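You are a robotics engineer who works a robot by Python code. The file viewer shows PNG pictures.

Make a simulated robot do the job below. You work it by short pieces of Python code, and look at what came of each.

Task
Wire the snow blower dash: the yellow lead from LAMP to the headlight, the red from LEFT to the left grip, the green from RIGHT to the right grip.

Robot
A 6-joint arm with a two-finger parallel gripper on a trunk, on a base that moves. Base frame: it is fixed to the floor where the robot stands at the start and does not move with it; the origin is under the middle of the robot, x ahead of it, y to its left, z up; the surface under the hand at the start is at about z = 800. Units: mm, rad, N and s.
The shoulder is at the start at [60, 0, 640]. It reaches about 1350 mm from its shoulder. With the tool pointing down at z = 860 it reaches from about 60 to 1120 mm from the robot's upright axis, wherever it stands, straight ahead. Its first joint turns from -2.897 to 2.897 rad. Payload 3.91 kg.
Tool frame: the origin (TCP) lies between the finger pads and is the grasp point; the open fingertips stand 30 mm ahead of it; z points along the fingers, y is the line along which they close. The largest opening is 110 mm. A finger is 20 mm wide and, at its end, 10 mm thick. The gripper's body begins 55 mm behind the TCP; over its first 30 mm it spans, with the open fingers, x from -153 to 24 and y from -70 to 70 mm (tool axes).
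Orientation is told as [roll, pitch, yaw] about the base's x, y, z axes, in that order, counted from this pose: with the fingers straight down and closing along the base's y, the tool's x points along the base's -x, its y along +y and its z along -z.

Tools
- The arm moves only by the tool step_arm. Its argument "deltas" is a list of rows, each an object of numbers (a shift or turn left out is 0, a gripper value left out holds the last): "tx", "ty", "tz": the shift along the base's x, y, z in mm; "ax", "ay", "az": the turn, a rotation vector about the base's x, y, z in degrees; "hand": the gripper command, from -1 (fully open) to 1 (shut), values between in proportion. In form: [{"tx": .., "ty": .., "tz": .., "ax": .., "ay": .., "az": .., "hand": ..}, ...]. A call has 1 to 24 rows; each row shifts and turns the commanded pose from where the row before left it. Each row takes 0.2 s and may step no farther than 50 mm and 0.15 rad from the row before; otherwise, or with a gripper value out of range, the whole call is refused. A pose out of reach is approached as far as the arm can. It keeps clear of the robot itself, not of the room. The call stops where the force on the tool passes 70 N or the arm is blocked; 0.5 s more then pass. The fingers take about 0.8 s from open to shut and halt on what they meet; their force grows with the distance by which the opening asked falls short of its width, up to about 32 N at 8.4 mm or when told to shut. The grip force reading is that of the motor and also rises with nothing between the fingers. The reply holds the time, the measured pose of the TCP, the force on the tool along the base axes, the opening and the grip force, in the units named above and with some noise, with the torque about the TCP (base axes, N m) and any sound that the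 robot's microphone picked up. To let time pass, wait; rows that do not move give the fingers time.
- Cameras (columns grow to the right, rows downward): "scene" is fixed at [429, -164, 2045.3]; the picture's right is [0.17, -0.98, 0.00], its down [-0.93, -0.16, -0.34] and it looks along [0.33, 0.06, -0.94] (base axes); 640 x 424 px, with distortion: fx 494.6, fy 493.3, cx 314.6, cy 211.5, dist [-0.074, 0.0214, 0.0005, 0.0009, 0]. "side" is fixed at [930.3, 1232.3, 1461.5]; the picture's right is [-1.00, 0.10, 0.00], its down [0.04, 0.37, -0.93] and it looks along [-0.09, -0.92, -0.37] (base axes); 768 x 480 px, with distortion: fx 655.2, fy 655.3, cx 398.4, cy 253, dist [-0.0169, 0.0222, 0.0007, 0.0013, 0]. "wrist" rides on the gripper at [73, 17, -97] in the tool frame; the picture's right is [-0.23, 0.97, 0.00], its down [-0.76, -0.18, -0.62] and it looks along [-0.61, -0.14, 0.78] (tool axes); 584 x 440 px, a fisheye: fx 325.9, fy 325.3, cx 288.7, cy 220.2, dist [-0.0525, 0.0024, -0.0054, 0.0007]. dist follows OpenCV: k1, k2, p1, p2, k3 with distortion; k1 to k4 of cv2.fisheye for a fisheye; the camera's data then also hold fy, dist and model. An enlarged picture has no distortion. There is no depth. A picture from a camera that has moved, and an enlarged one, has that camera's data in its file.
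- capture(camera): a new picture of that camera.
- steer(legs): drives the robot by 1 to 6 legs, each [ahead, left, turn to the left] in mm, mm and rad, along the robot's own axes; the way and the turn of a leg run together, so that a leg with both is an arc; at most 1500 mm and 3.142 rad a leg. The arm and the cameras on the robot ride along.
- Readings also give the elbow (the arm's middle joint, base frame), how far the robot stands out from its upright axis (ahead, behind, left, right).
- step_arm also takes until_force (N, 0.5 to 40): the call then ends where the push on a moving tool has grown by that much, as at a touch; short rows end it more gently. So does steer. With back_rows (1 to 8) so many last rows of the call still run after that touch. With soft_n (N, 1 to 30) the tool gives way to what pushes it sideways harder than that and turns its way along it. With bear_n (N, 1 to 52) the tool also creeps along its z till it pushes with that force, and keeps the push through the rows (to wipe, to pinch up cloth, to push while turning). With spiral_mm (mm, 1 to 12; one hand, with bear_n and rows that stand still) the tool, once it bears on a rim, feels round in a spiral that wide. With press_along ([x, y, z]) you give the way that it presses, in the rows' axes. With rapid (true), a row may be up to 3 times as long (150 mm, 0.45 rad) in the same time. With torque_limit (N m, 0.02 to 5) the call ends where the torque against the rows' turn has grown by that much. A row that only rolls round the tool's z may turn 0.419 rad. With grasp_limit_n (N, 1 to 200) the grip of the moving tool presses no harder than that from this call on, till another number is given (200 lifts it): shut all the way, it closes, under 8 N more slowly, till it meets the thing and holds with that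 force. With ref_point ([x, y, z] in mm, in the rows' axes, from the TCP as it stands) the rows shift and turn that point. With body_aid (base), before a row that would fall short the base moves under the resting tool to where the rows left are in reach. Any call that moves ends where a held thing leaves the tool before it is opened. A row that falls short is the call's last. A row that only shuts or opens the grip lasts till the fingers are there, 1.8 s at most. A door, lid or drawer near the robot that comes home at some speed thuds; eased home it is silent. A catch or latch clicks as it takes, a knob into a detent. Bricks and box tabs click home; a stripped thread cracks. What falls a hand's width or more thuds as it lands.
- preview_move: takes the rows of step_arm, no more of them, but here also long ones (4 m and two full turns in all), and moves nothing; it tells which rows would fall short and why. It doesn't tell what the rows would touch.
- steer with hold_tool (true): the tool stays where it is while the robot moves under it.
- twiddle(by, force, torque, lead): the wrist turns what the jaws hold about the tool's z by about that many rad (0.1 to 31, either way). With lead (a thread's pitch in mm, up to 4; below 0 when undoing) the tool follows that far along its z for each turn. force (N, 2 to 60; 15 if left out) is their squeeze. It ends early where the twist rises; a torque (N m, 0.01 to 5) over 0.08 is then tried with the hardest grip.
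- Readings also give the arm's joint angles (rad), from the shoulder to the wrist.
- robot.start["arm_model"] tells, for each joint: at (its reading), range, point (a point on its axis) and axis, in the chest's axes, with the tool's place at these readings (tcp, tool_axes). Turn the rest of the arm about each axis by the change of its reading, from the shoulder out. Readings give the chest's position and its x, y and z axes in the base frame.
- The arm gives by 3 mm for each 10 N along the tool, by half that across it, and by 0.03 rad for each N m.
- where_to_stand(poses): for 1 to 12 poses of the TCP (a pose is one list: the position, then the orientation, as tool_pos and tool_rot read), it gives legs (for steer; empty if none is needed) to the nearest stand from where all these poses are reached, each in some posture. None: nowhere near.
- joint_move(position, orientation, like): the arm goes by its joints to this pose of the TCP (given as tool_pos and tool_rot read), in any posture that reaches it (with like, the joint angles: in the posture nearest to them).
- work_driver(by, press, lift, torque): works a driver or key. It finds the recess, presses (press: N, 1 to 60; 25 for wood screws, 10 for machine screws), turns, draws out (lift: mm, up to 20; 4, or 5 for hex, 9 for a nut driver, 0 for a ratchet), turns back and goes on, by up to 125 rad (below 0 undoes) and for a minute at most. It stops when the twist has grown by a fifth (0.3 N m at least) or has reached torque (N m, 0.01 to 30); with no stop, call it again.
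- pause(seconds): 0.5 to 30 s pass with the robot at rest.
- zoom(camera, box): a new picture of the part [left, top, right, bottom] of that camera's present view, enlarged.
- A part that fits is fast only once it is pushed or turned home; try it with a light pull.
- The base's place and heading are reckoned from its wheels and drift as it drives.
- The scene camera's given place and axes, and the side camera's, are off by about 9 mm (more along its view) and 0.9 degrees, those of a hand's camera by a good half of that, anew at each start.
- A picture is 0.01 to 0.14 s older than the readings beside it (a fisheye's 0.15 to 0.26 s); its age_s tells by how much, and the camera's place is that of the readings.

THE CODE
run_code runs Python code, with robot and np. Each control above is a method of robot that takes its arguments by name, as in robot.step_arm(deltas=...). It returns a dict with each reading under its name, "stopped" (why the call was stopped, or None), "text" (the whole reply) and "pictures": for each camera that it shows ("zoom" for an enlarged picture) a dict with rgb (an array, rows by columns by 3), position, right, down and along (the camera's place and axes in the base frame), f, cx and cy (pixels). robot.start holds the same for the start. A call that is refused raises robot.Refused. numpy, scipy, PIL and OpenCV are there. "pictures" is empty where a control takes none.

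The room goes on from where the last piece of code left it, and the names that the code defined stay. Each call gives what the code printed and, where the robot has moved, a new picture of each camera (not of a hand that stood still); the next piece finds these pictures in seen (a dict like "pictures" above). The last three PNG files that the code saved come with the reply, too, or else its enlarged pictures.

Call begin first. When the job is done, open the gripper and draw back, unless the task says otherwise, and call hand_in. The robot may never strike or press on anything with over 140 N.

Request:
begin()

```text
The code runs in /workdir/runs/start0.
time_s: 0.0
tool_pos: [416.1, -380.7, 1269.4]
tool_rot: [-0.001, 0.002, -0.001]
contact_force: [0.3, 0.0, -1.0]
wrist_torque: [0.02, 0.01, -0.01]
gripper_width: 110.2
grip_force: 0.1
joint angles: [0.822, -0.035, 0.0, 1.234, 0.0, 1.941, -0.822]
elbow: [78.5, -20.8, 1234.1]
robot x, y, heading: [-1.5, 1.0, 0.001]
stands out: [571.0, 305.0, 305.0, 452.0]
chest position: [60.8, -1.0, 638.3]
chest axes: [[1.0, 0.0, -0.0021], [0.0, 1.0, 0.0013], [0.0021, -0.0013, 1.0]]
at 0 s; pictures: scene, wrist, side
```

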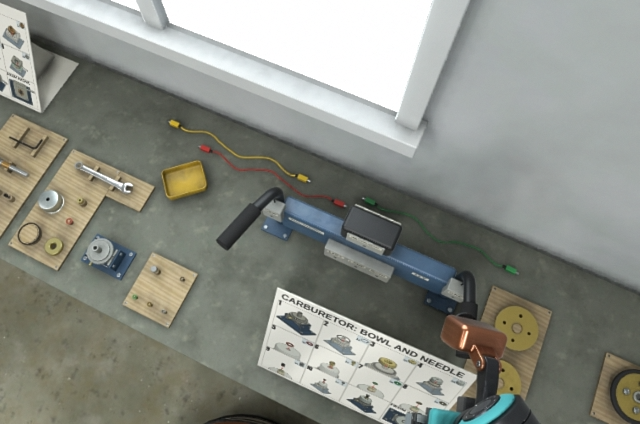

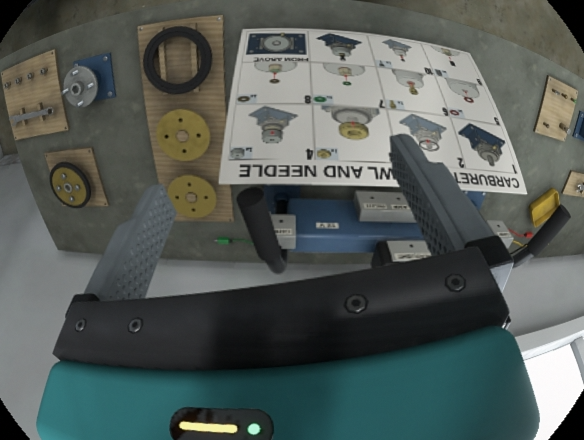

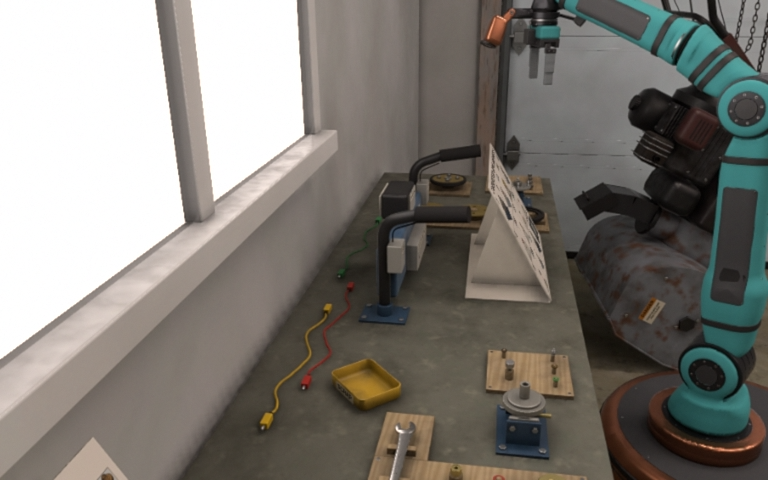

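```python
print(robot.start.keys())
print(robot.start['arm_model'])
for k,v in robot.start['pictures'].items():
    print(k,{a:b for a,b in v.items() if a!='rgb'})
from PIL import Image
def sv(p,name):
    Image.fromarray(p['rgb'] if isinstance(p,dict) else p).save(name)
r=robot.zoom(camera='scene',box=[240,160,480,320]); sv(r['pictures']['zoom'],'a.png'); print(r['text'])
r=robot.zoom(camera='scene',box=[150,100,370,246]); sv(r['pictures']['zoom'],'b.png')
r=robot.zoom(camera='wrist',box=[220,150,560,300]); sv(r['pictures']['zoom'],'c.png')
```

```text
dict_keys(['stopped', 'text', 'time_s', 'tool_pos', 'tool_rot', 'contact_force', 'wrist_torque', 'gripper_width', 'grip_force', 'joint angles', 'elbow', 'robot x, y, heading', 'stands out', 'chest position', 'chest axes', 'pictures', 'arm_model'])
{'at': [0.82222, -0.03526, 0.0, 1.23412, 0.0, 1.94133, -0.8224], 'range': [[-2.86234, 2.86234], [-1.46608, 2.05949], [0.0, 0.0], [0.03491, 2.56563], [-2.86234, 2.86234], [-2.00713, 2.00713], [-3.00197, 3.00197]], 'point': [[-1.0, 0.6, -149.3], [-1.4, 0.8, 0.7], [-6.0, 5.6, 178.4], [14.6, -17.0, 594.8], [114.0, -124.1, 701.8], [349.6, -377.9, 837.9], [349.8, -378.1, 767.9]], 'axis': [[0.0021, -0.0013, -1.0], [0.7327, 0.6805, 0.0007], [0.0, 0.0, 0.0], [0.7327, 0.6805, 0.0007], [0.6332, -0.6822, 0.3656], [0.7327, 0.6805, 0.0007], [0.003, -0.0022, -1.0]], 'slides': [False, False, False, False, False, False, False], 'tcp': [350.2, -378.4, 632.9], 'tool_axes': [[-1.0, -0.0001, -0.003], [-0.0001, 1.0, -0.0022], [0.003, -0.0022, -1.0]]}
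scene {'position': array([ 429. , -164. , 2045.3]), 'right': array([ 0.1746, -0.9846,  0.    ]), 'down': array([-0.9276, -0.1645, -0.3354]), 'along': array([ 0.3303,  0.0586, -0.9421]), 'f': 494.6, 'cx': 314.6, 'cy': 211.5, 'fy': 493.3, 'dist': array([-0.074 ,  0.0214,  0.0005,  0.0009,  0.    ]), 'model': 'radial', 'age_s': 0.021}
wrist {'position': array([ 343.2, -366.4, 1366.1]), 'right': array([ 2.281e-01,  9.737e-01, -3.000e-04]), 'down': array([ 0.7625, -0.1785,  0.6219]), 'along': array([ 0.6054, -0.1421, -0.7832]), 'f': 325.9, 'cx': 288.7, 'cy': 220.2, 'fy': 325.3, 'dist': array([-0.0525,  0.0024, -0.0054,  0.0007]), 'model': 'fisheye', 'age_s': 0.173}
side {'position': array([ 930.3, 1232.3, 1461.5]), 'right': array([-0.9953,  0.0973,  0.    ]), 'down': array([ 0.0363,  0.3717, -0.9276]), 'along': array([-0.0903, -0.9232, -0.3735]), 'f': 655.2, 'cx': 398.4, 'cy': 253.0, 'fy': 655.3, 'dist': array([-0.0169,  0.0222,  0.0007,  0.0013,  0.    ]), 'model': 'radial', 'age_s': 0.037}
2.61 times; it has an f, cx and cy of its own
at 0 s; pictures: a.png, b.png, c.png
```

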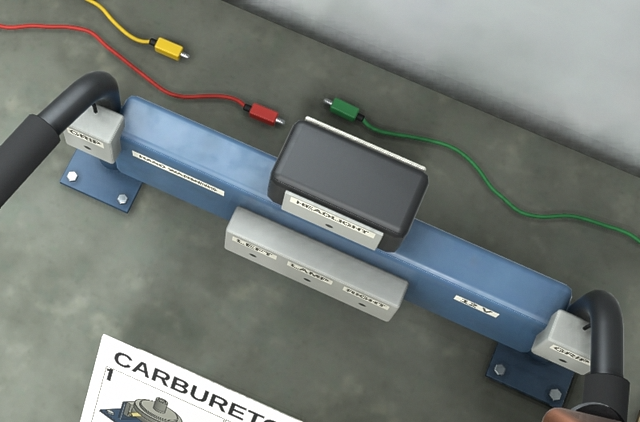

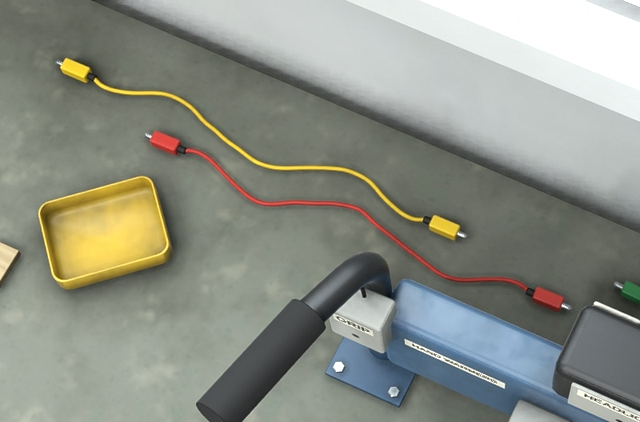

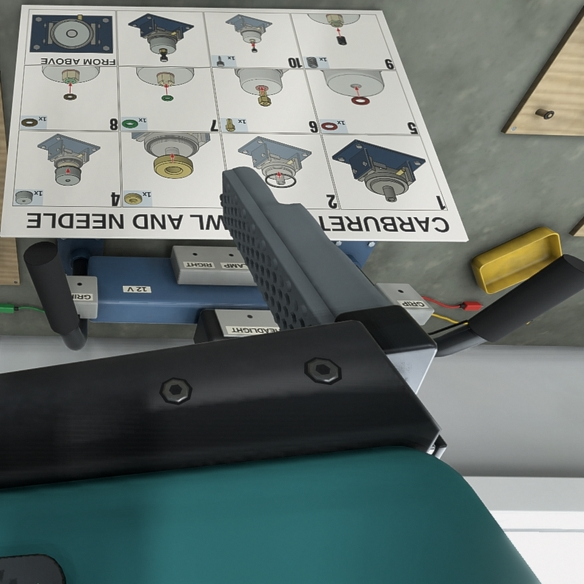

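```python
r=robot.zoom(camera='side',box=[460,0,620,100]); sv(r['pictures']['zoom'],'a.png'); print(r['text'], {a:b for a,b in r['pictures']['zoom'].items() if a!='rgb'})
r=robot.zoom(camera='side',box=[320,130,570,340]); sv(r['pictures']['zoom'],'b.png')
r=robot.zoom(camera='scene',box=[305,195,415,290]); sv(r['pictures']['zoom'],'c.png')
```

```text
4.77 times; it has an f, cx and cy of its own {'position': array([ 930.3, 1232.3, 1461.5]), 'right': array([-0.9953,  0.0973,  0.    ]), 'down': array([ 0.0363,  0.3717, -0.9276]), 'along': array([-0.0903, -0.9232, -0.3735]), 'f': 3128.2, 'cx': -292.8, 'cy': 1211.3, 'age_s': 0.037}
at 0 s; pictures: a.png, b.png, c.png
```

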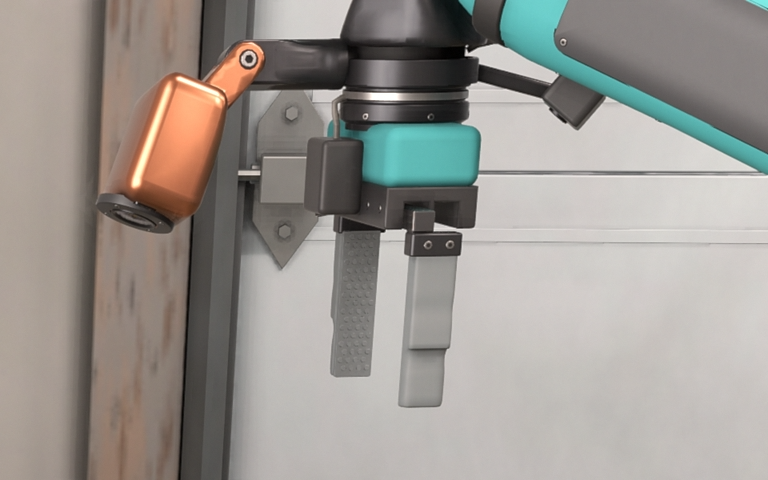

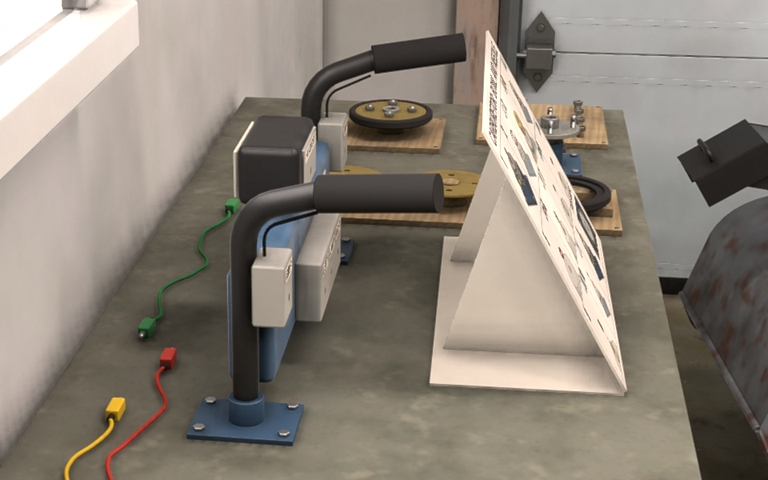

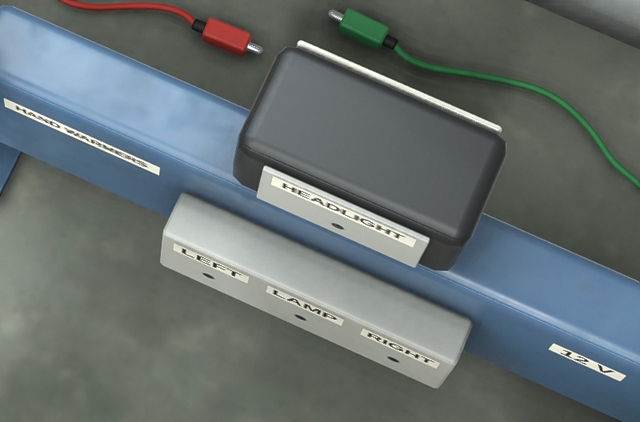

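```python
import cv2, time
from scipy.spatial.transform import Rotation as Rot
np.set_printoptions(precision=2, suppress=True, linewidth=150)
def ray(c,u,v):
    f=c['f']; fy=c.get('fy',f)
    K=np.array([[f,0,c['cx']],[0,fy,c['cy']],[0,0,1.]])
    p=np.array([[[u,v]]],float)
    if 'dist' in c and c.get('model')=='fisheye':
        x,y=cv2.fisheye.undistortPoints(p,K,np.array(c['dist'],float)).ravel()
    elif 'dist' in c:
        x,y=cv2.undistortPoints(p,K,np.array(c['dist'],float)).ravel()
    else:
        x,y=(u-c['cx'])/f,(v-c['cy'])/fy
    d=x*np.array(c['right'])+y*np.array(c['down'])+np.array(c['along'])
    return np.array(c['position'],float), d/np.linalg.norm(d)
def proj(c,P):
    P=np.atleast_2d(np.array(P,float))-np.array(c['position'])
    Q=np.stack([P@np.array(c['right']),P@np.array(c['down']),P@np.array(c['along'])],1)
    f=c['f']; fy=c.get('fy',f)
    K=np.array([[f,0,c['cx']],[0,fy,c['cy']],[0,0,1.]])
    if 'dist' in c and c.get('model')=='fisheye':
        uv=cv2.fisheye.projectPoints(Q.reshape(-1,1,3),np.zeros(3),np.zeros(3),K,np.array(c['dist'],float))[0]
    else:
        uv=cv2.projectPoints(Q,np.zeros(3),np.zeros(3),K,np.array(c.get('dist',np.zeros(5)),float))[0]
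    return uv.reshape(-1,2).squeeze()
def tri(*rays):
    A=np.zeros((3,3));b=np.zeros(3)
    for o,d in rays:
        M=np.eye(3)-np.outer(d,d);A+=M;b+=M@o
    P=np.linalg.solve(A,b)
    return P,np.array([np.linalg.norm(np.cross(P-o,d)) for o,d in rays])
def onz(r,z):
    o,d=r;return o+d*(z-o[2])/d[2]
def onplane(r,P,n):
    o,d=r;return o+d*((np.array(P)-o)@n)/(d@n)
S0=robot.start['pictures']['scene']; D0=robot.start['pictures']['side']; W0=robot.start['pictures']['wrist']
pts={'yel L':((174,124),(266,421)),'yel R':((303,178),(327,309)),'red L':((205,148),(307,381)),'red R':((339,202),(350,286)),'grn L':((370,201),(342,272)),'grn R':((511,269),(379,221)),
'sign top L':((278,288),(491,144+0)),'sign bot L':((258,365),(551,302)),'grip L end':((223,242),(469,214))}
for k,(a,b) in pts.items():
    print(k,*tri(ray(S0,*a),ray(D0,*b)), onz(ray(S0,*a),805))
zs=robot.zoom(camera='scene',box=[240,160,480,320])['pictures']['zoom']
zd=robot.zoom(camera='side',box=[320,130,570,340])['pictures']['zoom']
print(zd['rgb'].shape, zs['rgb'].shape)
pts={'sign top L':((104,334),(495,149)),'gripbox L top front-left':((68,125),(282,265)),'gripbox L sock':((87,148),(288,297)),'term box top FL':((225,230),(321,266)),'term box bot FL':((224,251),(321,320)),'term box top FR':((396,306),(341,216)),
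'bolt':((72,176),(285,432)),'bolt2':((122,199),(293,406)),'headl top FL':((283,189),(306,153)),'headl top FR':((385,234),(315,126))}
for k,(a,b) in pts.items():
    print(k,*tri(ray(zs,*a),ray(zd,*b)))
```

```text
yel L [1052.26  349.76  822.45] [4.14 4.14] [1056.52  357.05  805.  ]
yel R [954.71 -40.95 819.52] [6.28 6.28] [954.13 -38.68 805.  ]
red L [991.41 242.44 824.45] [3.17 3.17] [996.88 249.08 805.  ]
red R [ 901.88 -147.84  822.63] [6.31 6.31] [ 901.96 -146.51  805.  ]
grn L [ 918.82 -228.23  823.57] [6.42 6.42] [ 919.36 -228.01  805.  ]
grn R [ 800.93 -611.75  817.5 ] [7.62 7.62] [ 796.83 -613.98  805.  ]
sign top L [ 596.77  -73.61 1164.08] [14.57 14.57] [645.07 -31.66 805.  ]
sign bot L [460.1  -26.06 821.65] [9.13 9.13] [451.81 -21.07 805.  ]
grip L end [ 677.91   70.63 1064.88] [4.22 4.22] [738.59 134.   805.  ]
(480, 768, 3) (422, 640, 3)
sign top L [ 602.83  -58.84 1061.65] [0.87 0.87]
gripbox L top front-left [799.74  16.59 981.91] [7.94 7.94]
gripbox L sock [793.14   1.35 945.16] [7.51 7.51]
term box top FL [ 746.06 -133.82  920.73] [7.56 7.56]
term box bot FL [ 743.6  -135.07  861.5 ] [9.24 9.24]
term box top FR [ 704.46 -295.12  915.26] [6.88 6.88]
bolt [799.54  28.47 824.18] [6.28 6.28]
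bolt2 [785.82 -25.16 822.86] [6.92 6.92]
headl top FL [ 758.62 -177.67 1024.54] [5.61 5.61]
headl top FR [ 736.91 -266.25 1025.62] [7.7 7.7]
at 0 s; pictures: 008_zoom.png, 009_zoom.png
```

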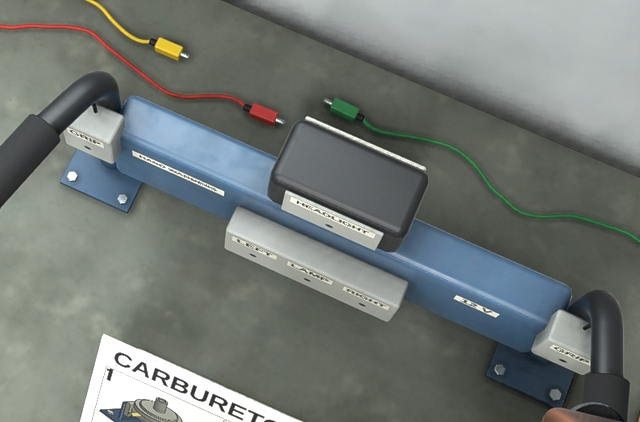

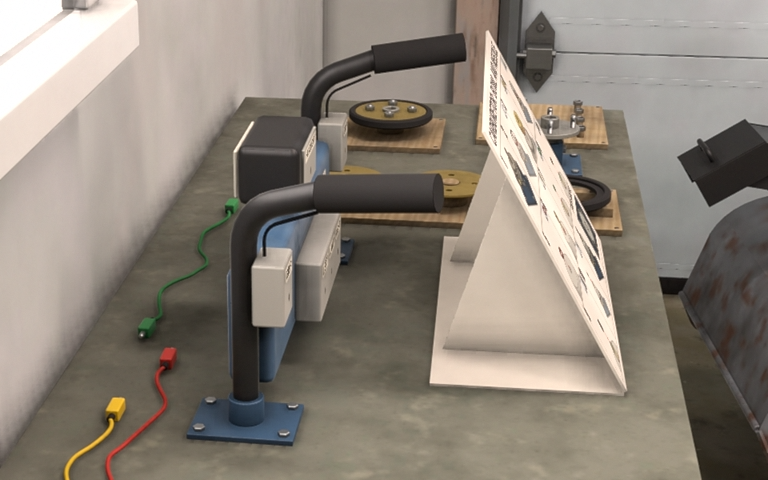

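```python
z1=robot.zoom(camera='scene',box=[340,70,480,190])['pictures']['zoom']; sv(z1,'a.png')
z2=robot.zoom(camera='side',box=[270,90,410,210])['pictures']['zoom']; sv(z2,'b.png')
th=np.radians(-14.0)
def mkB(th): return np.array([[np.cos(th),-np.sin(th),0],[np.sin(th),np.cos(th),0],[0,0,1]])
B=mkB(th)
toB=lambda P: np.array(P)@B
frB=lambda P: np.array(P)@B.T
for uv in [(100,65),(200,112),(400,200),(600,283),(640,300)]:
    print('wall foot',toB(onz(ray(S0,*uv),815)))
for uv in [(0,258),(120,310),(330,420)]:
    print('bench front',toB(onz(ray(S0,*uv),815)))
print(toB(tri(ray(S0,427,122),ray(D0,322,130))[0]),toB(tri(ray(S0,415,150),ray(D0,337,131))[0]))
for k,uv in {'cop bottom':(170,233),'cop out':(97,202),'cop top out':(140,100),'cop top':(178,73),'cop in top':(228,95),'cop in bot':(195,205),'joint':(248,40),'arm bot':(270,88),'box':(305,212),'box top':(305,140),'palm':(475,225),'cam':(578,128),'cam2':(605,98),'cam3':(543,98),'tip1':(350,376),'tip2':(420,406),'flange':(478,70)}.items():
    zc=dict(D0); zc.pop('dist'); zc.update(f=3128.2,fy=3128.2,cx=-292.8,cy=1211.3)
    print(k,onplane(ray(zc,*uv),[0,-380.7,0],np.array([0,1,0]))-np.array([416.1,-380.7,1269.4]))
```

```text
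wall foot [1021.95  908.1   815.  ]
wall foot [999.32 547.31 815.  ]
wall foot [978.63 -71.41 815.  ]
wall foot [ 976.29 -625.07  815.  ]
wall foot [ 975.1  -732.95  815.  ]
bench front [399.94 826.25 815.  ]
bench front [418.53 460.78 815.  ]
bench front [ 400.41 -119.02  815.  ]
[1008.16  -57.81 1160.8 ] [ 958.87  -55.51 1153.01]
cop bottom [122.53  -0.    60.85]
cop out [160.57  -0.    75.99]
cop top out [141.21  -0.   124.02]
cop top [122.77  -0.   136.53]
cop in top [ 96.91  -0.   126.18]
cop in bot [110.51  -0.    74.21]
joint [ 88.47  -0.   151.72]
arm bot [ 75.86  -0.   129.38]
box [53.79 -0.   70.45]
box top [ 56.31  -0.   104.83]
palm [-34.89  -0.    63.52]
cam [-83.78  -0.   109.83]
cam2 [-96.23  -0.   124.01]
cam3 [-64.18  -0.   124.14]
tip1 [ 24.23  -0.   -10.33]
tip2 [-14.08  -0.   -25.9 ]
flange [-29.46  -0.   137.43]
at 0 s; pictures: a.png, b.png
```

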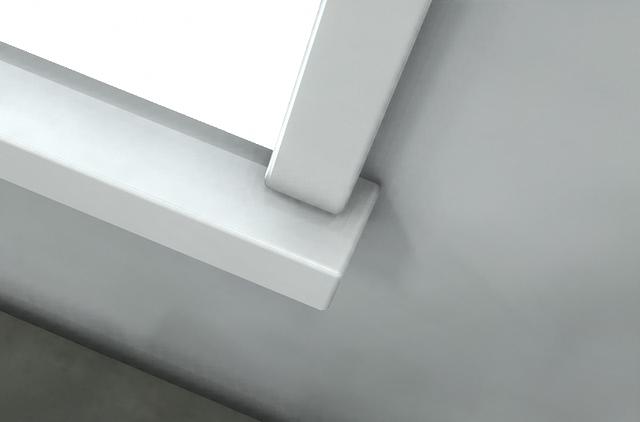

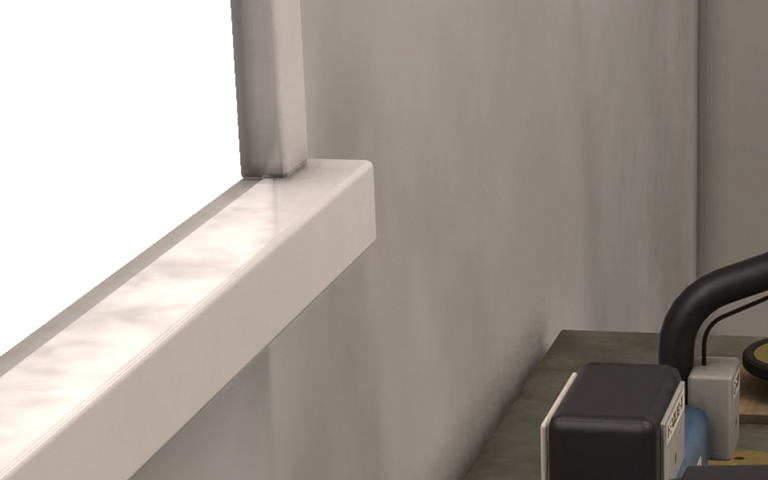

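```python
R0=np.diag([-1.,1,-1])
last=dict(robot.start)
def Rof(rpy): return Rot.from_euler('xyz',rpy).as_matrix()@R0
def rpyof(R): return Rot.from_matrix(R@R0).as_euler('xyz')
def upd(r):
    global last
    last=r; return r
def cur(): return np.array(last['tool_pos'],float),Rof(last['tool_rot'])
def rows_to(p0,Ra,p1,Rb,step=40,astep=0.12,hand=None):
    dp=np.array(p1,float)-p0; rv=Rot.from_matrix(Rb@Ra.T).as_rotvec()
    n=max(1,int(np.ceil(max(np.linalg.norm(dp)/step,np.linalg.norm(rv)/astep))))
    d=dp/n; a=np.degrees(rv)/n
    rows=[dict(tx=float(d[0]),ty=float(d[1]),tz=float(d[2]),ax=float(a[0]),ay=float(a[1]),az=float(a[2])) for i in range(n)]
    if hand is not None:
        for r in rows: r['hand']=float(hand)
    return rows
def stat(r=None):
    r=r or last
    print('t',r['time_s'],'B',toB(r['tool_pos']),'rot',np.degrees(r['tool_rot']),'F(B)',toB(r['contact_force']),'w',r['gripper_width'],'g',r['grip_force'],'q',np.array(r['joint angles']),'stop',r['stopped'])
def goto(p,R=None,step=40,astep=0.12,hand=None,quiet=False,**kw):
    p0,Ra=cur(); R=Ra if R is None else R
    rows=rows_to(p0,Ra,p,R,step,astep,hand)
    for i in range(0,len(rows),24):
        r=upd(robot.step_arm(deltas=rows[i:i+24],**kw))
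        if r['stopped']: print('STOPPED',r['text']); break
    if not quiet: stat()
    return r
def RB(yaw=0,tilt=0,roll=0):
    # yaw about z (0: copper toward wall); tilt>0: fingers swing toward the copper side (copper rises); roll about the heading axis
    return B@Rot.from_euler('z',yaw,degrees=True).as_matrix()@Rot.from_euler('x',roll,degrees=True).as_matrix()@Rot.from_euler('y',-tilt,degrees=True).as_matrix()@R0
print(RB(0,20)[:,2])
shots=[]
def snap(cams=('wrist',),tag=''):
    out={}
    for c in cams:
        r=robot.capture(camera=c); out[c]=r['pictures'][c]
    out['p'],out['R']=cur(); out['tag']=tag; out['w']=last['gripper_width']
    shots.append(out); return out
r=goto(frB([650,-250,1230]),RB(0,0))
print(r['text']); print(r.keys(), r['pictures'].keys())
s=snap(('wrist','scene','side'))
```

```text
[ 0.33 -0.08 -0.94]
t 2.4 B [ 647.29 -250.34 1230.7 ] rot [  0.17  -0.11 -13.98] F(B) [0.39 0.51 0.4 ] w 110.2 g 0.1 q [ 0.67  0.16  0.    1.09  0.    1.9  -0.42] stop None
time_s: 2.4
tool_pos: [567.5, -399.5, 1230.7]
tool_rot: [0.003, -0.002, -0.244]
contact_force: [0.5, 0.4, 0.4]
wrist_torque: [0.01, -0.02, -0.01]
gripper_width: 110.2
grip_force: 0.1
joint angles: [0.668, 0.157, 0.0, 1.086, 0.002, 1.895, -0.424]
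elbow: [167.9, -84.2, 1220.9]
joints allow a turn about the tool's z of: [2.967, -2.094]
robot x, y, heading: [-1.5, 1.0, 0.001]
stands out: [729.0, 305.0, 305.0, 470.0]
chest position: [61.3, -1.2, 638.3]
chest axes: [[1.0, 0.0, -0.003], [0.0, 1.0, 0.0016], [0.003, -0.0016, 1.0]]
dict_keys(['stopped', 'text', 'time_s', 'tool_pos', 'tool_rot', 'contact_force', 'wrist_torque', 'gripper_width', 'grip_force', 'joint angles', 'elbow', "joints allow a turn about the tool's z of", 'robot x, y, heading', 'stands out', 'chest position', 'chest axes', 'pictures']) dict_keys([])
at 2 s; pictures: scene, wrist, side
```

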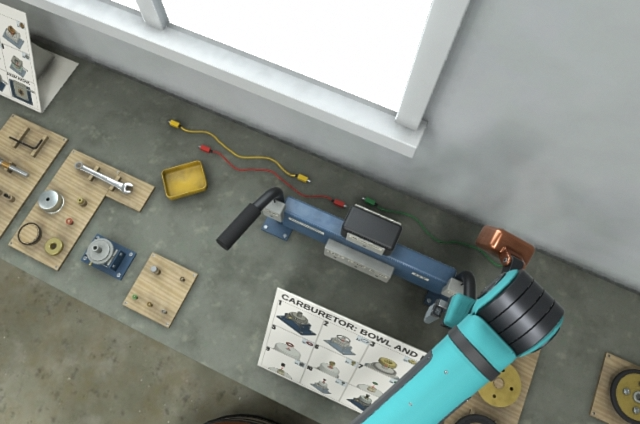

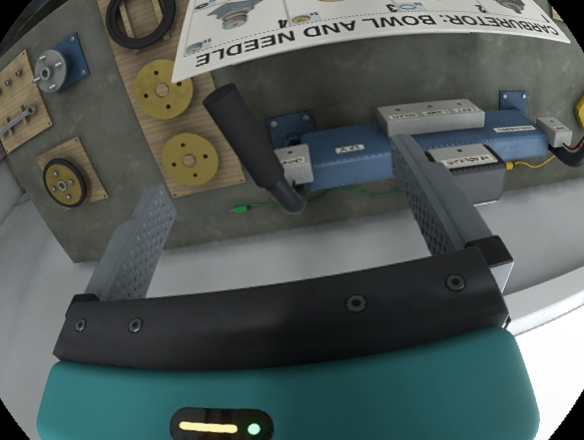

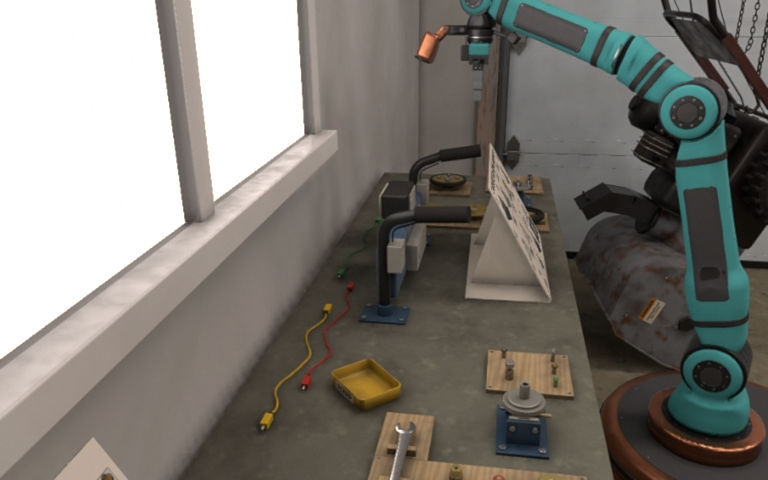

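```python
def wz(box):
    return robot.zoom(camera='wrist',box=box)['pictures']['zoom']
def survey(p,R):
    goto(frB(p),R); upd(robot.pause(seconds=0.5))
    s=snap(('wrist','scene','side')); s['z']=wz([150,10,430,220]); return s
for p,R in [([700,-230,1190],RB(0,10)),([700,-40,1190],RB(0,10)),([700,180,1190],RB(0,10))]:
    s=survey(p,R)
for i,n in zip([-3,-2,-1],'abc'): sv(shots[i]['z'],n+'.png')
print({a:b for a,b in s['z'].items() if a!='rgb'}, s['z']['rgb'].shape)
```

```text
t 3.3 B [ 700.01 -230.29 1192.2 ] rot [  0.    -9.74 -14.04] F(B) [-0.22  0.46  0.3 ] w 110.2 g 0.0 q [ 0.63  0.14  0.    1.19  0.07  1.65 -0.38] stop None
t 5.3 B [ 698.11  -39.59 1187.5 ] rot [ -0.11  -9.85 -14.04] F(B) [0.17 0.56 1.3 ] w 110.2 g 0.1 q [ 0.33  0.05  0.    1.3   0.01  1.61 -0.09] stop None
t 8.2 B [ 705.41  180.   1189.5 ] rot [ -0.11 -10.37 -13.98] F(B) [-0.1  -0.02 -1.1 ] w 110.2 g 0.0 q [-0.02  0.1   0.    1.24 -0.05  1.62  0.26] stop None
{'position': array([ 645.7,   42.4, 1271.5]), 'right': array([0.45, 0.89, 0.04]), 'down': array([ 0.57, -0.32,  0.75]), 'along': array([ 0.68, -0.32, -0.66]), 'f': 508.8, 'cx': 288.5, 'cy': 512.0, 'age_s': 0.179} (584, 584, 3)
at 9 s; pictures: scene, wrist, side, a.png, b.png, c.png
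```

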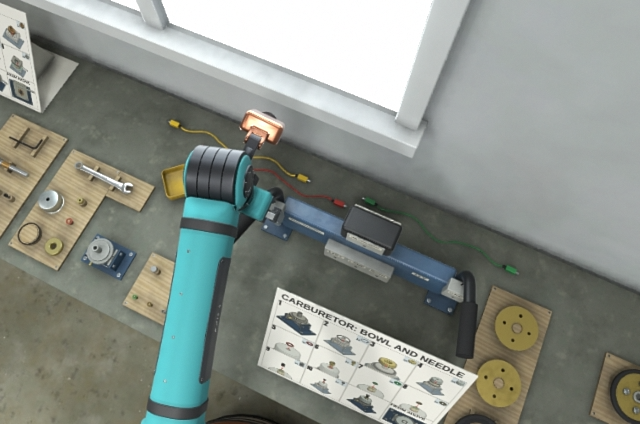

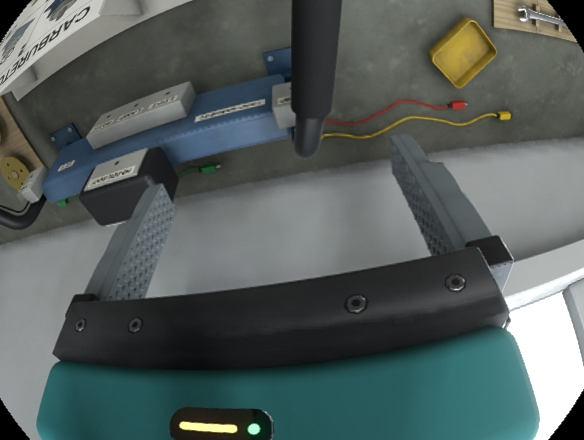

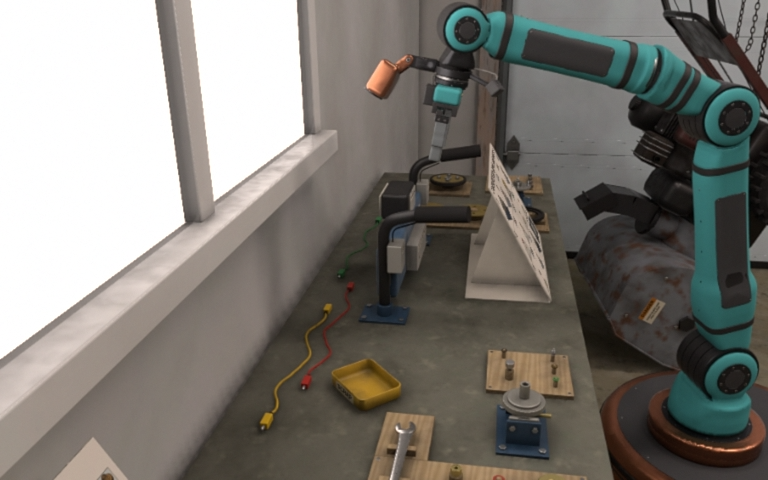

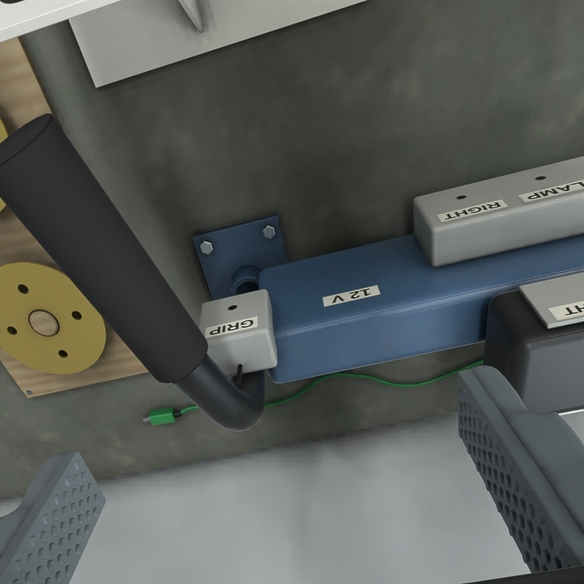

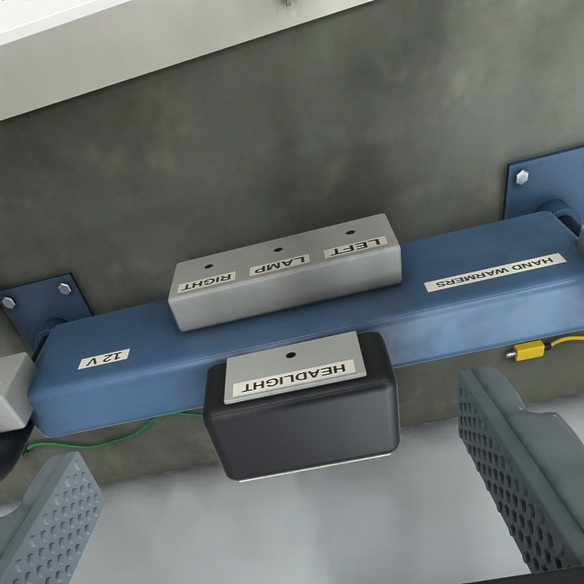

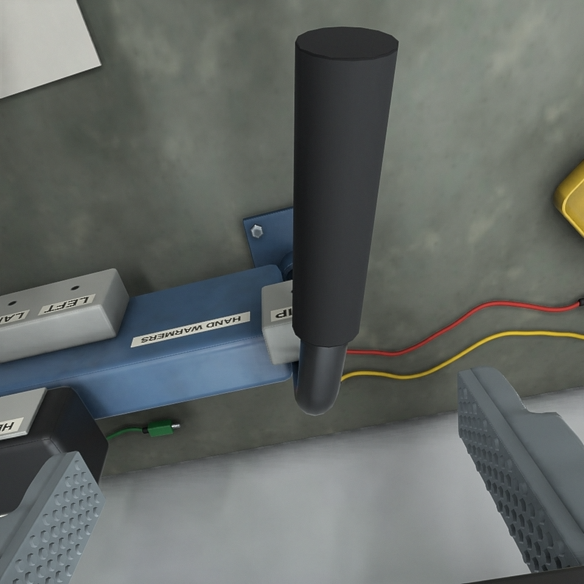

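```python
for s in shots: print(toB(s['p']), np.degrees(rpyof(s['R'])))
for p,R in [([740,100,1190],RB(0,0)),([760,0,1190],RB(-70,0)),([760,-170,1190],RB(70,0))]:
    s=survey(p,R); print(toB(s['p']))
for i,n in zip([-3,-2,-1],'abc'): sv(shots[i]['z'],n+'.png')
```

```text
[ 647.29 -250.34 1230.7 ] [  0.17  -0.11 -13.98]
[ 700.27 -230.12 1191.9 ] [ -0.    -9.85 -14.04]
[ 698.07  -39.39 1187.1 ] [ -0.    -9.85 -14.04]
[ 705.65  179.85 1189.2 ] [ -0.11 -10.37 -13.98]
t 10.6 B [ 738.03  100.43 1192.1 ] rot [  0.17   0.17 -14.04] F(B) [ 0.29 -0.34  0.5 ] w 110.2 g 0.1 q [0.12 0.2  0.   1.1  0.   1.84 0.12] stop None
[ 737.95  100.72 1191.9 ]
t 13.8 B [ 759.4    -1.01 1187.4 ] rot [ -0.17   0.29 -83.77] F(B) [-0.48  0.7  -0.2 ] w 110.2 g 0.0 q [0.27 0.23 0.   1.07 0.   1.84 1.19] stop None
[ 759.26   -1.26 1187.2 ]
t 19.0 B [ 759.73 -171.81 1193.4 ] rot [ 0.17 -0.52 55.86] F(B) [-0.24  0.15 -0.4 ] w 110.2 g 0.0 q [ 0.51  0.29  0.    0.98  0.01  1.87 -1.48] stop None
[ 759.83 -171.78 1193.2 ]
at 20 s; pictures: scene, wrist, side, a.png, b.png, c.png
```

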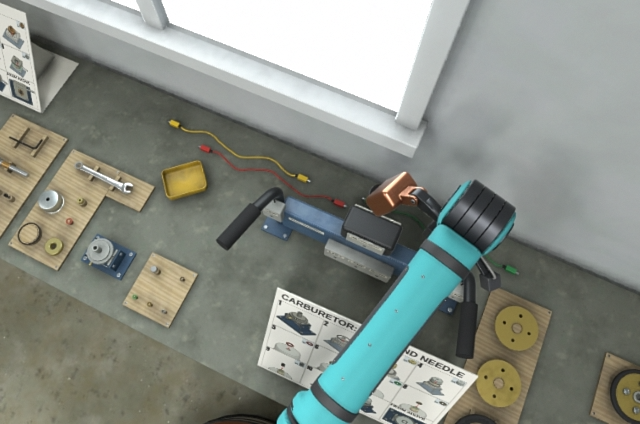

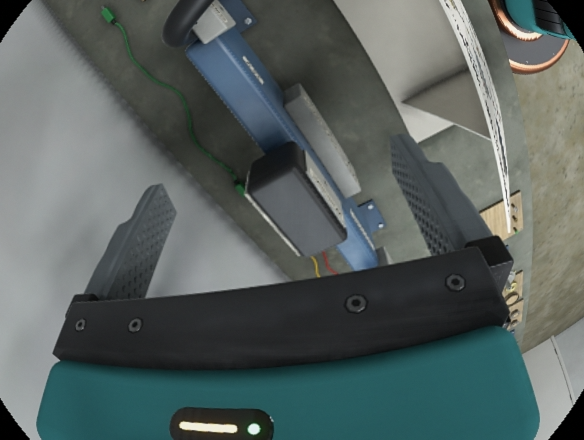

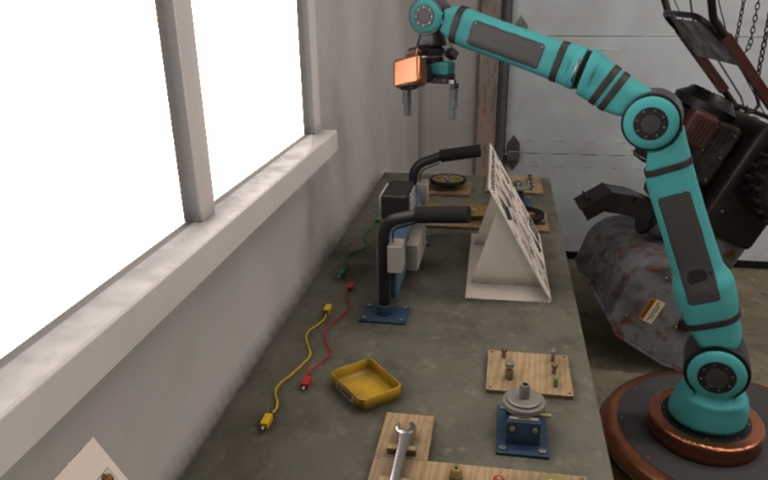

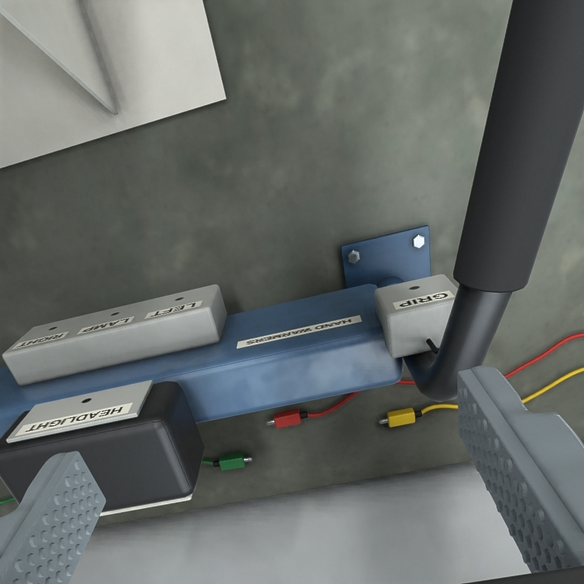

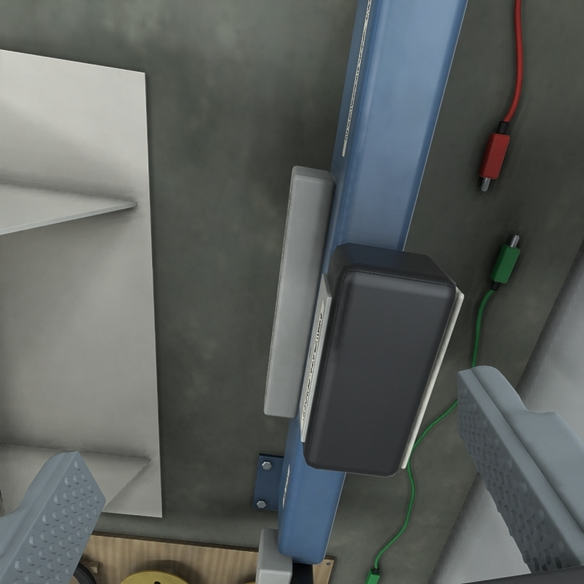

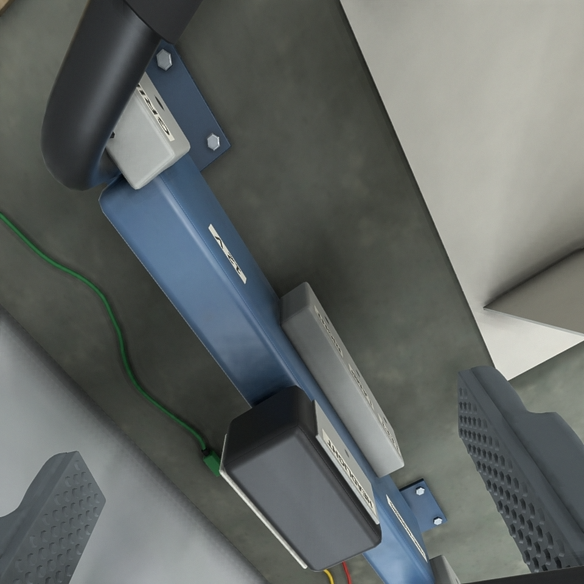

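```python
from scipy.optimize import least_squares
obs=[]
def addobs(cam,kind,d,pose=None,w=1.0):
    for k,uv in d.items(): obs.append((cam,kind,k,np.array(uv,float),w))
addobs(shots[1]['z'],'w',dict(RIGHT=(461,197),LAMP=(540,178),GR=(232,307),bRo=(207,247),bRi=(269,232),sR=(98,87),gRt=(143,420),supR=(200,31)))
addobs(shots[2]['z'],'w',dict(RIGHT=(208,266),LAMP=(277.5,249.5),LEFT=(350.5,232),HEAD=(291,355),bRo=(8,302),bRi=(65,289),bLi=(522,177),yRt=(507,355)))
addobs(shots[3]['z'],'w',dict(LAMP=(12,303),LEFT=(75,288),bLi=(257,231),sL=(101,65),gLt=(181,425)))
addobs(shots[4]['z'],'w',dict(RIGHT=(54,326),LAMP=(114,313),LEFT=(180,298),HEAD=(86,400),GL=(415,286),bLi=(354,257),bLo=(418,241),sL=(226,99),gLt=(252,460),rRt=(266,423),yRt=(377,420),supL=(116,113)))
addobs(shots[5]['z'],'w',dict(sL=(145,72),sR=(162,517),bRi=(266,465),bRo=(261,504),rRt=(484,191),gLt=(516,235),supL=(136,205),supR=(150,460)))
addobs(shots[6]['z'],'w',dict(bRo=(164,60),bRi=(213,142),GR=(160,104),HEAD=(346,453),bLi=(420,491),bLo=(438,521),supL=(484,307)))
addobs(zs,'s',dict(GL=(87,148),LEFT=(252,255),LAMP=(307,279),RIGHT=(360,305),HEAD=(329,226),GR=(563,365),bLo=(72,176),bLi=(122,199),bRi=(499,370),bRo=(553,395),rRt=(285,123),gLt=(324,101),yRt=(188,57)))
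addobs(zd,'d',dict(bLo=(285,432),bLi=(293,406),GL=(288,297),sL=(430,383),sR=(444,237),gLt=(141,337),supL=(444,347)))
CAL={'w':np.zeros(6),'s':np.zeros(6),'d':np.zeros(6)}
def fixc(c,kind,x=None):
    x=CAL[kind] if x is None else x
    A=np.stack([c['right'],c['down'],c['along']],1)
    A2=A@Rot.from_rotvec(np.radians(x[3:])).as_matrix()
    o=dict(c); o['position']=np.array(c['position'])+A@x[:3]; o['right'],o['down'],o['along']=A2.T
    return o
def BA():
    names=sorted({o[2] for o in obs})
    P0=[tri(*[ray(fixc(o[0],o[1]),*o[3]) for o in obs if o[2]==n])[0] for n in names]
    def res(x):
        cal={'w':x[:6],'s':x[6:12],'d':x[12:18]}; P=x[18:].reshape(-1,3)
        r=[]
        for c,k,n,uv,w in obs:
            r+=list((proj(fixc(c,k,cal[k]),P[names.index(n)])-uv)*w)
        r+=list(x[:3]/3)+list(x[3:6]/0.35)+list(x[6:9]/7)+list(x[9:12]/0.6)+list(x[12:15]/7)+list(x[15:18]/0.6)
        return np.array(r)
    s=least_squares(res,np.r_[CAL['w'],CAL['s'],CAL['d'],np.ravel(P0)],loss='soft_l1')
    x=s.x; CAL.update(w=x[:6],s=x[6:12],d=x[12:18])
    r=res(x)[:-18].reshape(-1,2)
    print('rms',np.sqrt((r**2).mean()),CAL)
    for o,e in zip(obs,r):
        if np.linalg.norm(e)>2: print('  big',o[1],o[2],o[3],e)
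    return {n:p for n,p in zip(names,x[18:].reshape(-1,3))}
PT=BA()
for n,p in PT.items(): print(n,p,toB(p))
```

```text
rms 0.7025962563038864 {'w': array([ 6.48, -0.04, -3.58, -0.12,  0.29,  0.08]), 's': array([ 1.56, -6.75,  9.02,  0.03,  0.45, -0.44]), 'd': array([-1.73,  5.95, -4.18, -0.28,  0.07,  0.81])}
  big w supL [116. 113.] [-2.6  0.1]
  big s GR [563. 365.] [-1.03 -3.29]
GL [799.43  -5.06 931.21] [776.91 188.48 931.21]
GR [ 682.74 -447.34  932.  ] [ 770.68 -268.89  932.  ]
HEAD [ 752.74 -229.75  976.31] [785.96 -40.82 976.31]
LAMP [ 729.87 -223.77  867.87] [762.33 -40.56 867.87]
LEFT [ 743.57 -169.67  868.7 ] [762.53  15.25 868.7 ]
RIGHT [ 716.15 -276.29  865.08] [761.72 -94.83 865.08]
bLi [793.63 -32.99 806.35] [778.03 159.99 806.35]
bLo [807.37  20.74 807.39] [778.37 215.45 807.39]
bRi [ 691.74 -420.83  804.68] [ 773.   -240.98  804.68]
bRo [ 677.29 -475.25  804.31] [ 772.14 -297.28  804.31]
gLt [ 934.77 -215.1   805.52] [959.04  17.43 805.52]
gRt [ 559.18 -368.16 1246.25] [ 631.64 -221.95 1246.25]
rRt [ 904.36 -180.04  801.91] [921.05  44.1  801.91]
sL [651.47 -77.28 800.75] [650.81  82.62 800.75]
sR [ 551.76 -484.31  799.16] [ 652.54 -336.44  799.16]
supL [ 620.12 -157.21  800.86] [639.74  -2.52 800.86]
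supR [ 560.41 -402.34  799.51] [ 641.1  -254.82  799.51]
yRt [954.41 -69.91 806.96] [942.97 163.06 806.96]
at 20 s; pictures: none, as the robot has not moved
```

```python
d=(PT['GL']-PT['GR'])+(PT['bLo']-PT['bRo'])+(PT['bLi']-PT['bRi'])
th=-np.arctan2(d[0],d[1]); print(np.degrees(th)); B=mkB(th)
for n,p in PT.items(): print(n,toB(p))
def T(*a):
    P,e=tri(*[ray(fixc(c,k),*uv) for c,k,uv in a]); return toB(P),e
def Z(c,k,uv,z): return toB(onz(ray(fixc(c,k),*uv),z))
def U(c,k,uv,u): return toB(onplane(ray(fixc(c,k),*uv),frB([u,0,0]),B[:,0]))
def V(c,k,uv,v): return toB(onplane(ray(fixc(c,k),*uv),frB([0,v,0]),B[:,1]))
s1,s2,s3,s4,s5,s6=[shots[i]['z'] for i in range(1,7)]
print('sign top L',T((zs,'s',(104,334)),(zd,'d',(495,149))), T((S0,'s',(278,288)),(W0,'w',(527,194))))
print('sign top R',T((S0,'s',(479,374)),(zd,'d',(487,31)),(W0,'w',(220,184))))
print('sign bot L',Z(S0,'s',(258,365),800),Z(zd,'d',(626,392),800))
print('head plate TL',T((s2,'w',(366,375)),(s4,'w',(139,417))),'TR',T((s2,'w',(224,403)),(s4,'w',(7,442))),'BL',T((s2,'w',(356,331)),(s4,'w',(152,381))))
print('head lens top L',T((s2,'w',(392,454)),(s4,'w',(192,497)),(s5,'w',(463,294))), 'R',T((s2,'w',(238,481)),(s5,'w',(405,468))))
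print('head body front top', U(s2,'w',(396,385),790),U(s2,'w',(205,415),790),'bottom',U(s2,'w',(380,333),789),U(s2,'w',(210,365),789))
print('term', U(s2,'w',(386,214),762),U(s2,'w',(400,245),762),U(s2,'w',(177,263),762),U(s2,'w',(168,298),762))
print('dash top front', U(s2,'w',(480,303),787),'dash bot',U(s2,'w',(480,226),787))
print('gripL end',T((s3,'w',(347,44)),(zd,'d',(438,193)),(S0,'s',(223,242))))
print('gripL start',T((s3,'w',(327,340)),(zd,'d',(316,193)),(zs,'s',(43,126))))
print('gripR end',T((s1,'w',(22,143)),(zd,'d',(463,48)),(shots[3]['scene'],'s',(465,355))))
print('gripR start',T((s1,'w',(183,365)),(zd,'d',(374,59)),(zs,'s',(601,385))))
print('GL box',[U(s4,'w',uv,774.5) for uv in [(377,288),(445,275),(387,312)]])
print('GR box',[U(s1,'w',uv,774.5) for uv in [(203,303),(267,290),(273,328)]])
print('sill',T((z1,'s',(338,275)),(z2,'d',(372,162))),T((z1,'s',(324,310)),(z2,'d',(376,238))),T((z1,'s',(380,185)),(z2,'d',(308,160))))
print('bench back',[Z(s2,'w',uv,800) for uv in [(200,468),(450,422)]],[Z(s4,'w',uv,800) for uv in [(250,497),(450,465)]],Z(z2,'d',(561,330),800))
for k,(a,b) in {'yel L':((174,124),(266,421)),'yel R':((303,178),(327,309)),'red L':((205,148),(307,381)),'red R':((339,202),(350,286)),'grn L':((370,201),(342,272)),'grn R':((511,269),(379,221))}.items():
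    print(k,T((S0,'s',a),(D0,'d',b)),Z(S0,'s',a,806))
```

```text
-14.730289788437172
GL [774.44 198.37 931.21]
GR [ 774.05 -259.04  932.  ]
HEAD [786.42 -30.8  976.31]
LAMP [762.78 -30.84 867.87]
LEFT [762.27  24.97 868.7 ]
RIGHT [762.87 -85.11 865.08]
bLi [775.93 169.89 806.35]
bLo [775.56 225.35 807.39]
bRi [ 776.01 -231.11  804.68]
bRo [ 775.87 -287.41  804.31]
gLt [958.74  29.65 805.52]
gRt [ 634.42 -213.88 1246.25]
rRt [920.41  55.83 801.91]
sL [649.71  90.91 800.75]
sR [ 656.77 -328.1   799.16]
supL [639.72   5.63 800.86]
supR [ 644.3  -246.62  799.51]
yRt [940.81 175.07 806.96]
sign top L (array([ 603.55,   92.27, 1045.99]), array([7.8, 7.8])) (array([ 608.38,   88.46, 1063.28]), array([1.02, 1.02]))
sign top R (array([ 617.51, -331.61, 1060.21]), array([3.14, 3.56, 0.46]))
sign bot L [456.57  85.76 800.  ] [458.81  86.08 800.  ]
head plate TL (array([ 790.81,   12.92, 1008.99]), array([0.59, 0.59])) TR (array([ 788.98,  -75.39, 1010.18]), array([0.38, 0.38])) BL (array([787.13,  13.19, 963.86]), array([0.73, 0.73]))
head lens top L (array([ 855.58,   24.37, 1011.6 ]), array([0.19, 0.88, 0.95])) R (array([ 856.72,  -86.27, 1009.72]), array([0.37, 0.37]))
head body front top [ 790.     28.21 1024.82] [ 790.    -87.56 1016.5 ] bottom [789.    28.3  967.96] [789.   -87.38 962.38]
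term [762.    54.06 849.96] [762.    53.54 908.98] [ 762.   -113.33  846.04] [ 762.   -113.68  906.41]
dash top front [787.    93.44 961.31] dash bot [787.   125.42 849.56]
gripL end (array([ 643.39,  236.02, 1049.61]), array([1.43, 2.8 , 3.78]))
gripL start (array([ 748.03,  214.08, 1039.19]), array([4.53, 2.19, 2.85]))
gripR end (array([ 642.89, -297.38, 1046.71]), array([1.16, 2.44, 2.64]))
gripR start (array([ 743.32, -272.98, 1038.52]), array([4.84, 2.03, 3.06]))
GL box [array([774.5 , 175.03, 916.59]), array([774.5 , 220.6 , 921.89]), array([774.5 , 173.69, 969.19])]
GR box [array([ 774.5 , -281.62,  914.36]), array([ 774.5 , -233.72,  917.48]), array([ 774.5 , -230.67,  972.44])]
sill (array([ 966.91,  -47.56, 1147.64]), array([1.88, 1.88])) (array([ 966.86,  -48.39, 1102.28]), array([1.79, 1.79])) (array([1016.05,  -50.08, 1153.46]), array([13.32, 13.32]))
bench back [array([1020.7 , -188.33,  800.  ]), array([1022.68,  120.88,  800.  ])] [array([1014.64,   12.62,  800.  ]), array([1020.28,  249.91,  800.  ])] [1018.37 -950.57  800.  ]
yel L (array([939.56, 601.5 , 807.87]), array([1.54, 1.54])) [938.64 602.04 806.  ]
yel R (array([943.82, 197.64, 805.98]), array([0.28, 0.28])) [943.51 197.59 806.  ]
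red L (array([907.43, 481.92, 809.93]), array([0.67, 0.67])) [909.56 483.76 806.  ]
red R (array([919.7 ,  80.37, 808.64]), array([0.76, 0.76])) [921.49  80.72 806.  ]
grn L (array([956.65,   6.64, 810.16]), array([1.12, 1.12])) [959.52   6.92 806.  ]
grn R (array([ 940.53, -397.74,  802.15]), array([3.2, 3.2])) [ 942.47 -396.79  806.  ]
at 20 s; pictures: none, as the robot has not moved
```

```python
za=robot.zoom(camera='scene',box=[280,160,386,230])['pictures']['zoom']; sv(za,'a.png')
zb=robot.zoom(camera='side',box=[250,275,378,435])['pictures']['zoom']; sv(zb,'b.png')
zc=robot.zoom(camera='side',box=[370,0,530,130])['pictures']['zoom']; sv(zc,'c.png')
print(za['rgb'].shape,zb['rgb'].shape,zc['rgb'].shape)
```

```text
(422, 640, 3) (480, 768, 3) (480, 768, 3)
at 20 s; pictures: a.png, b.png, c.png
```

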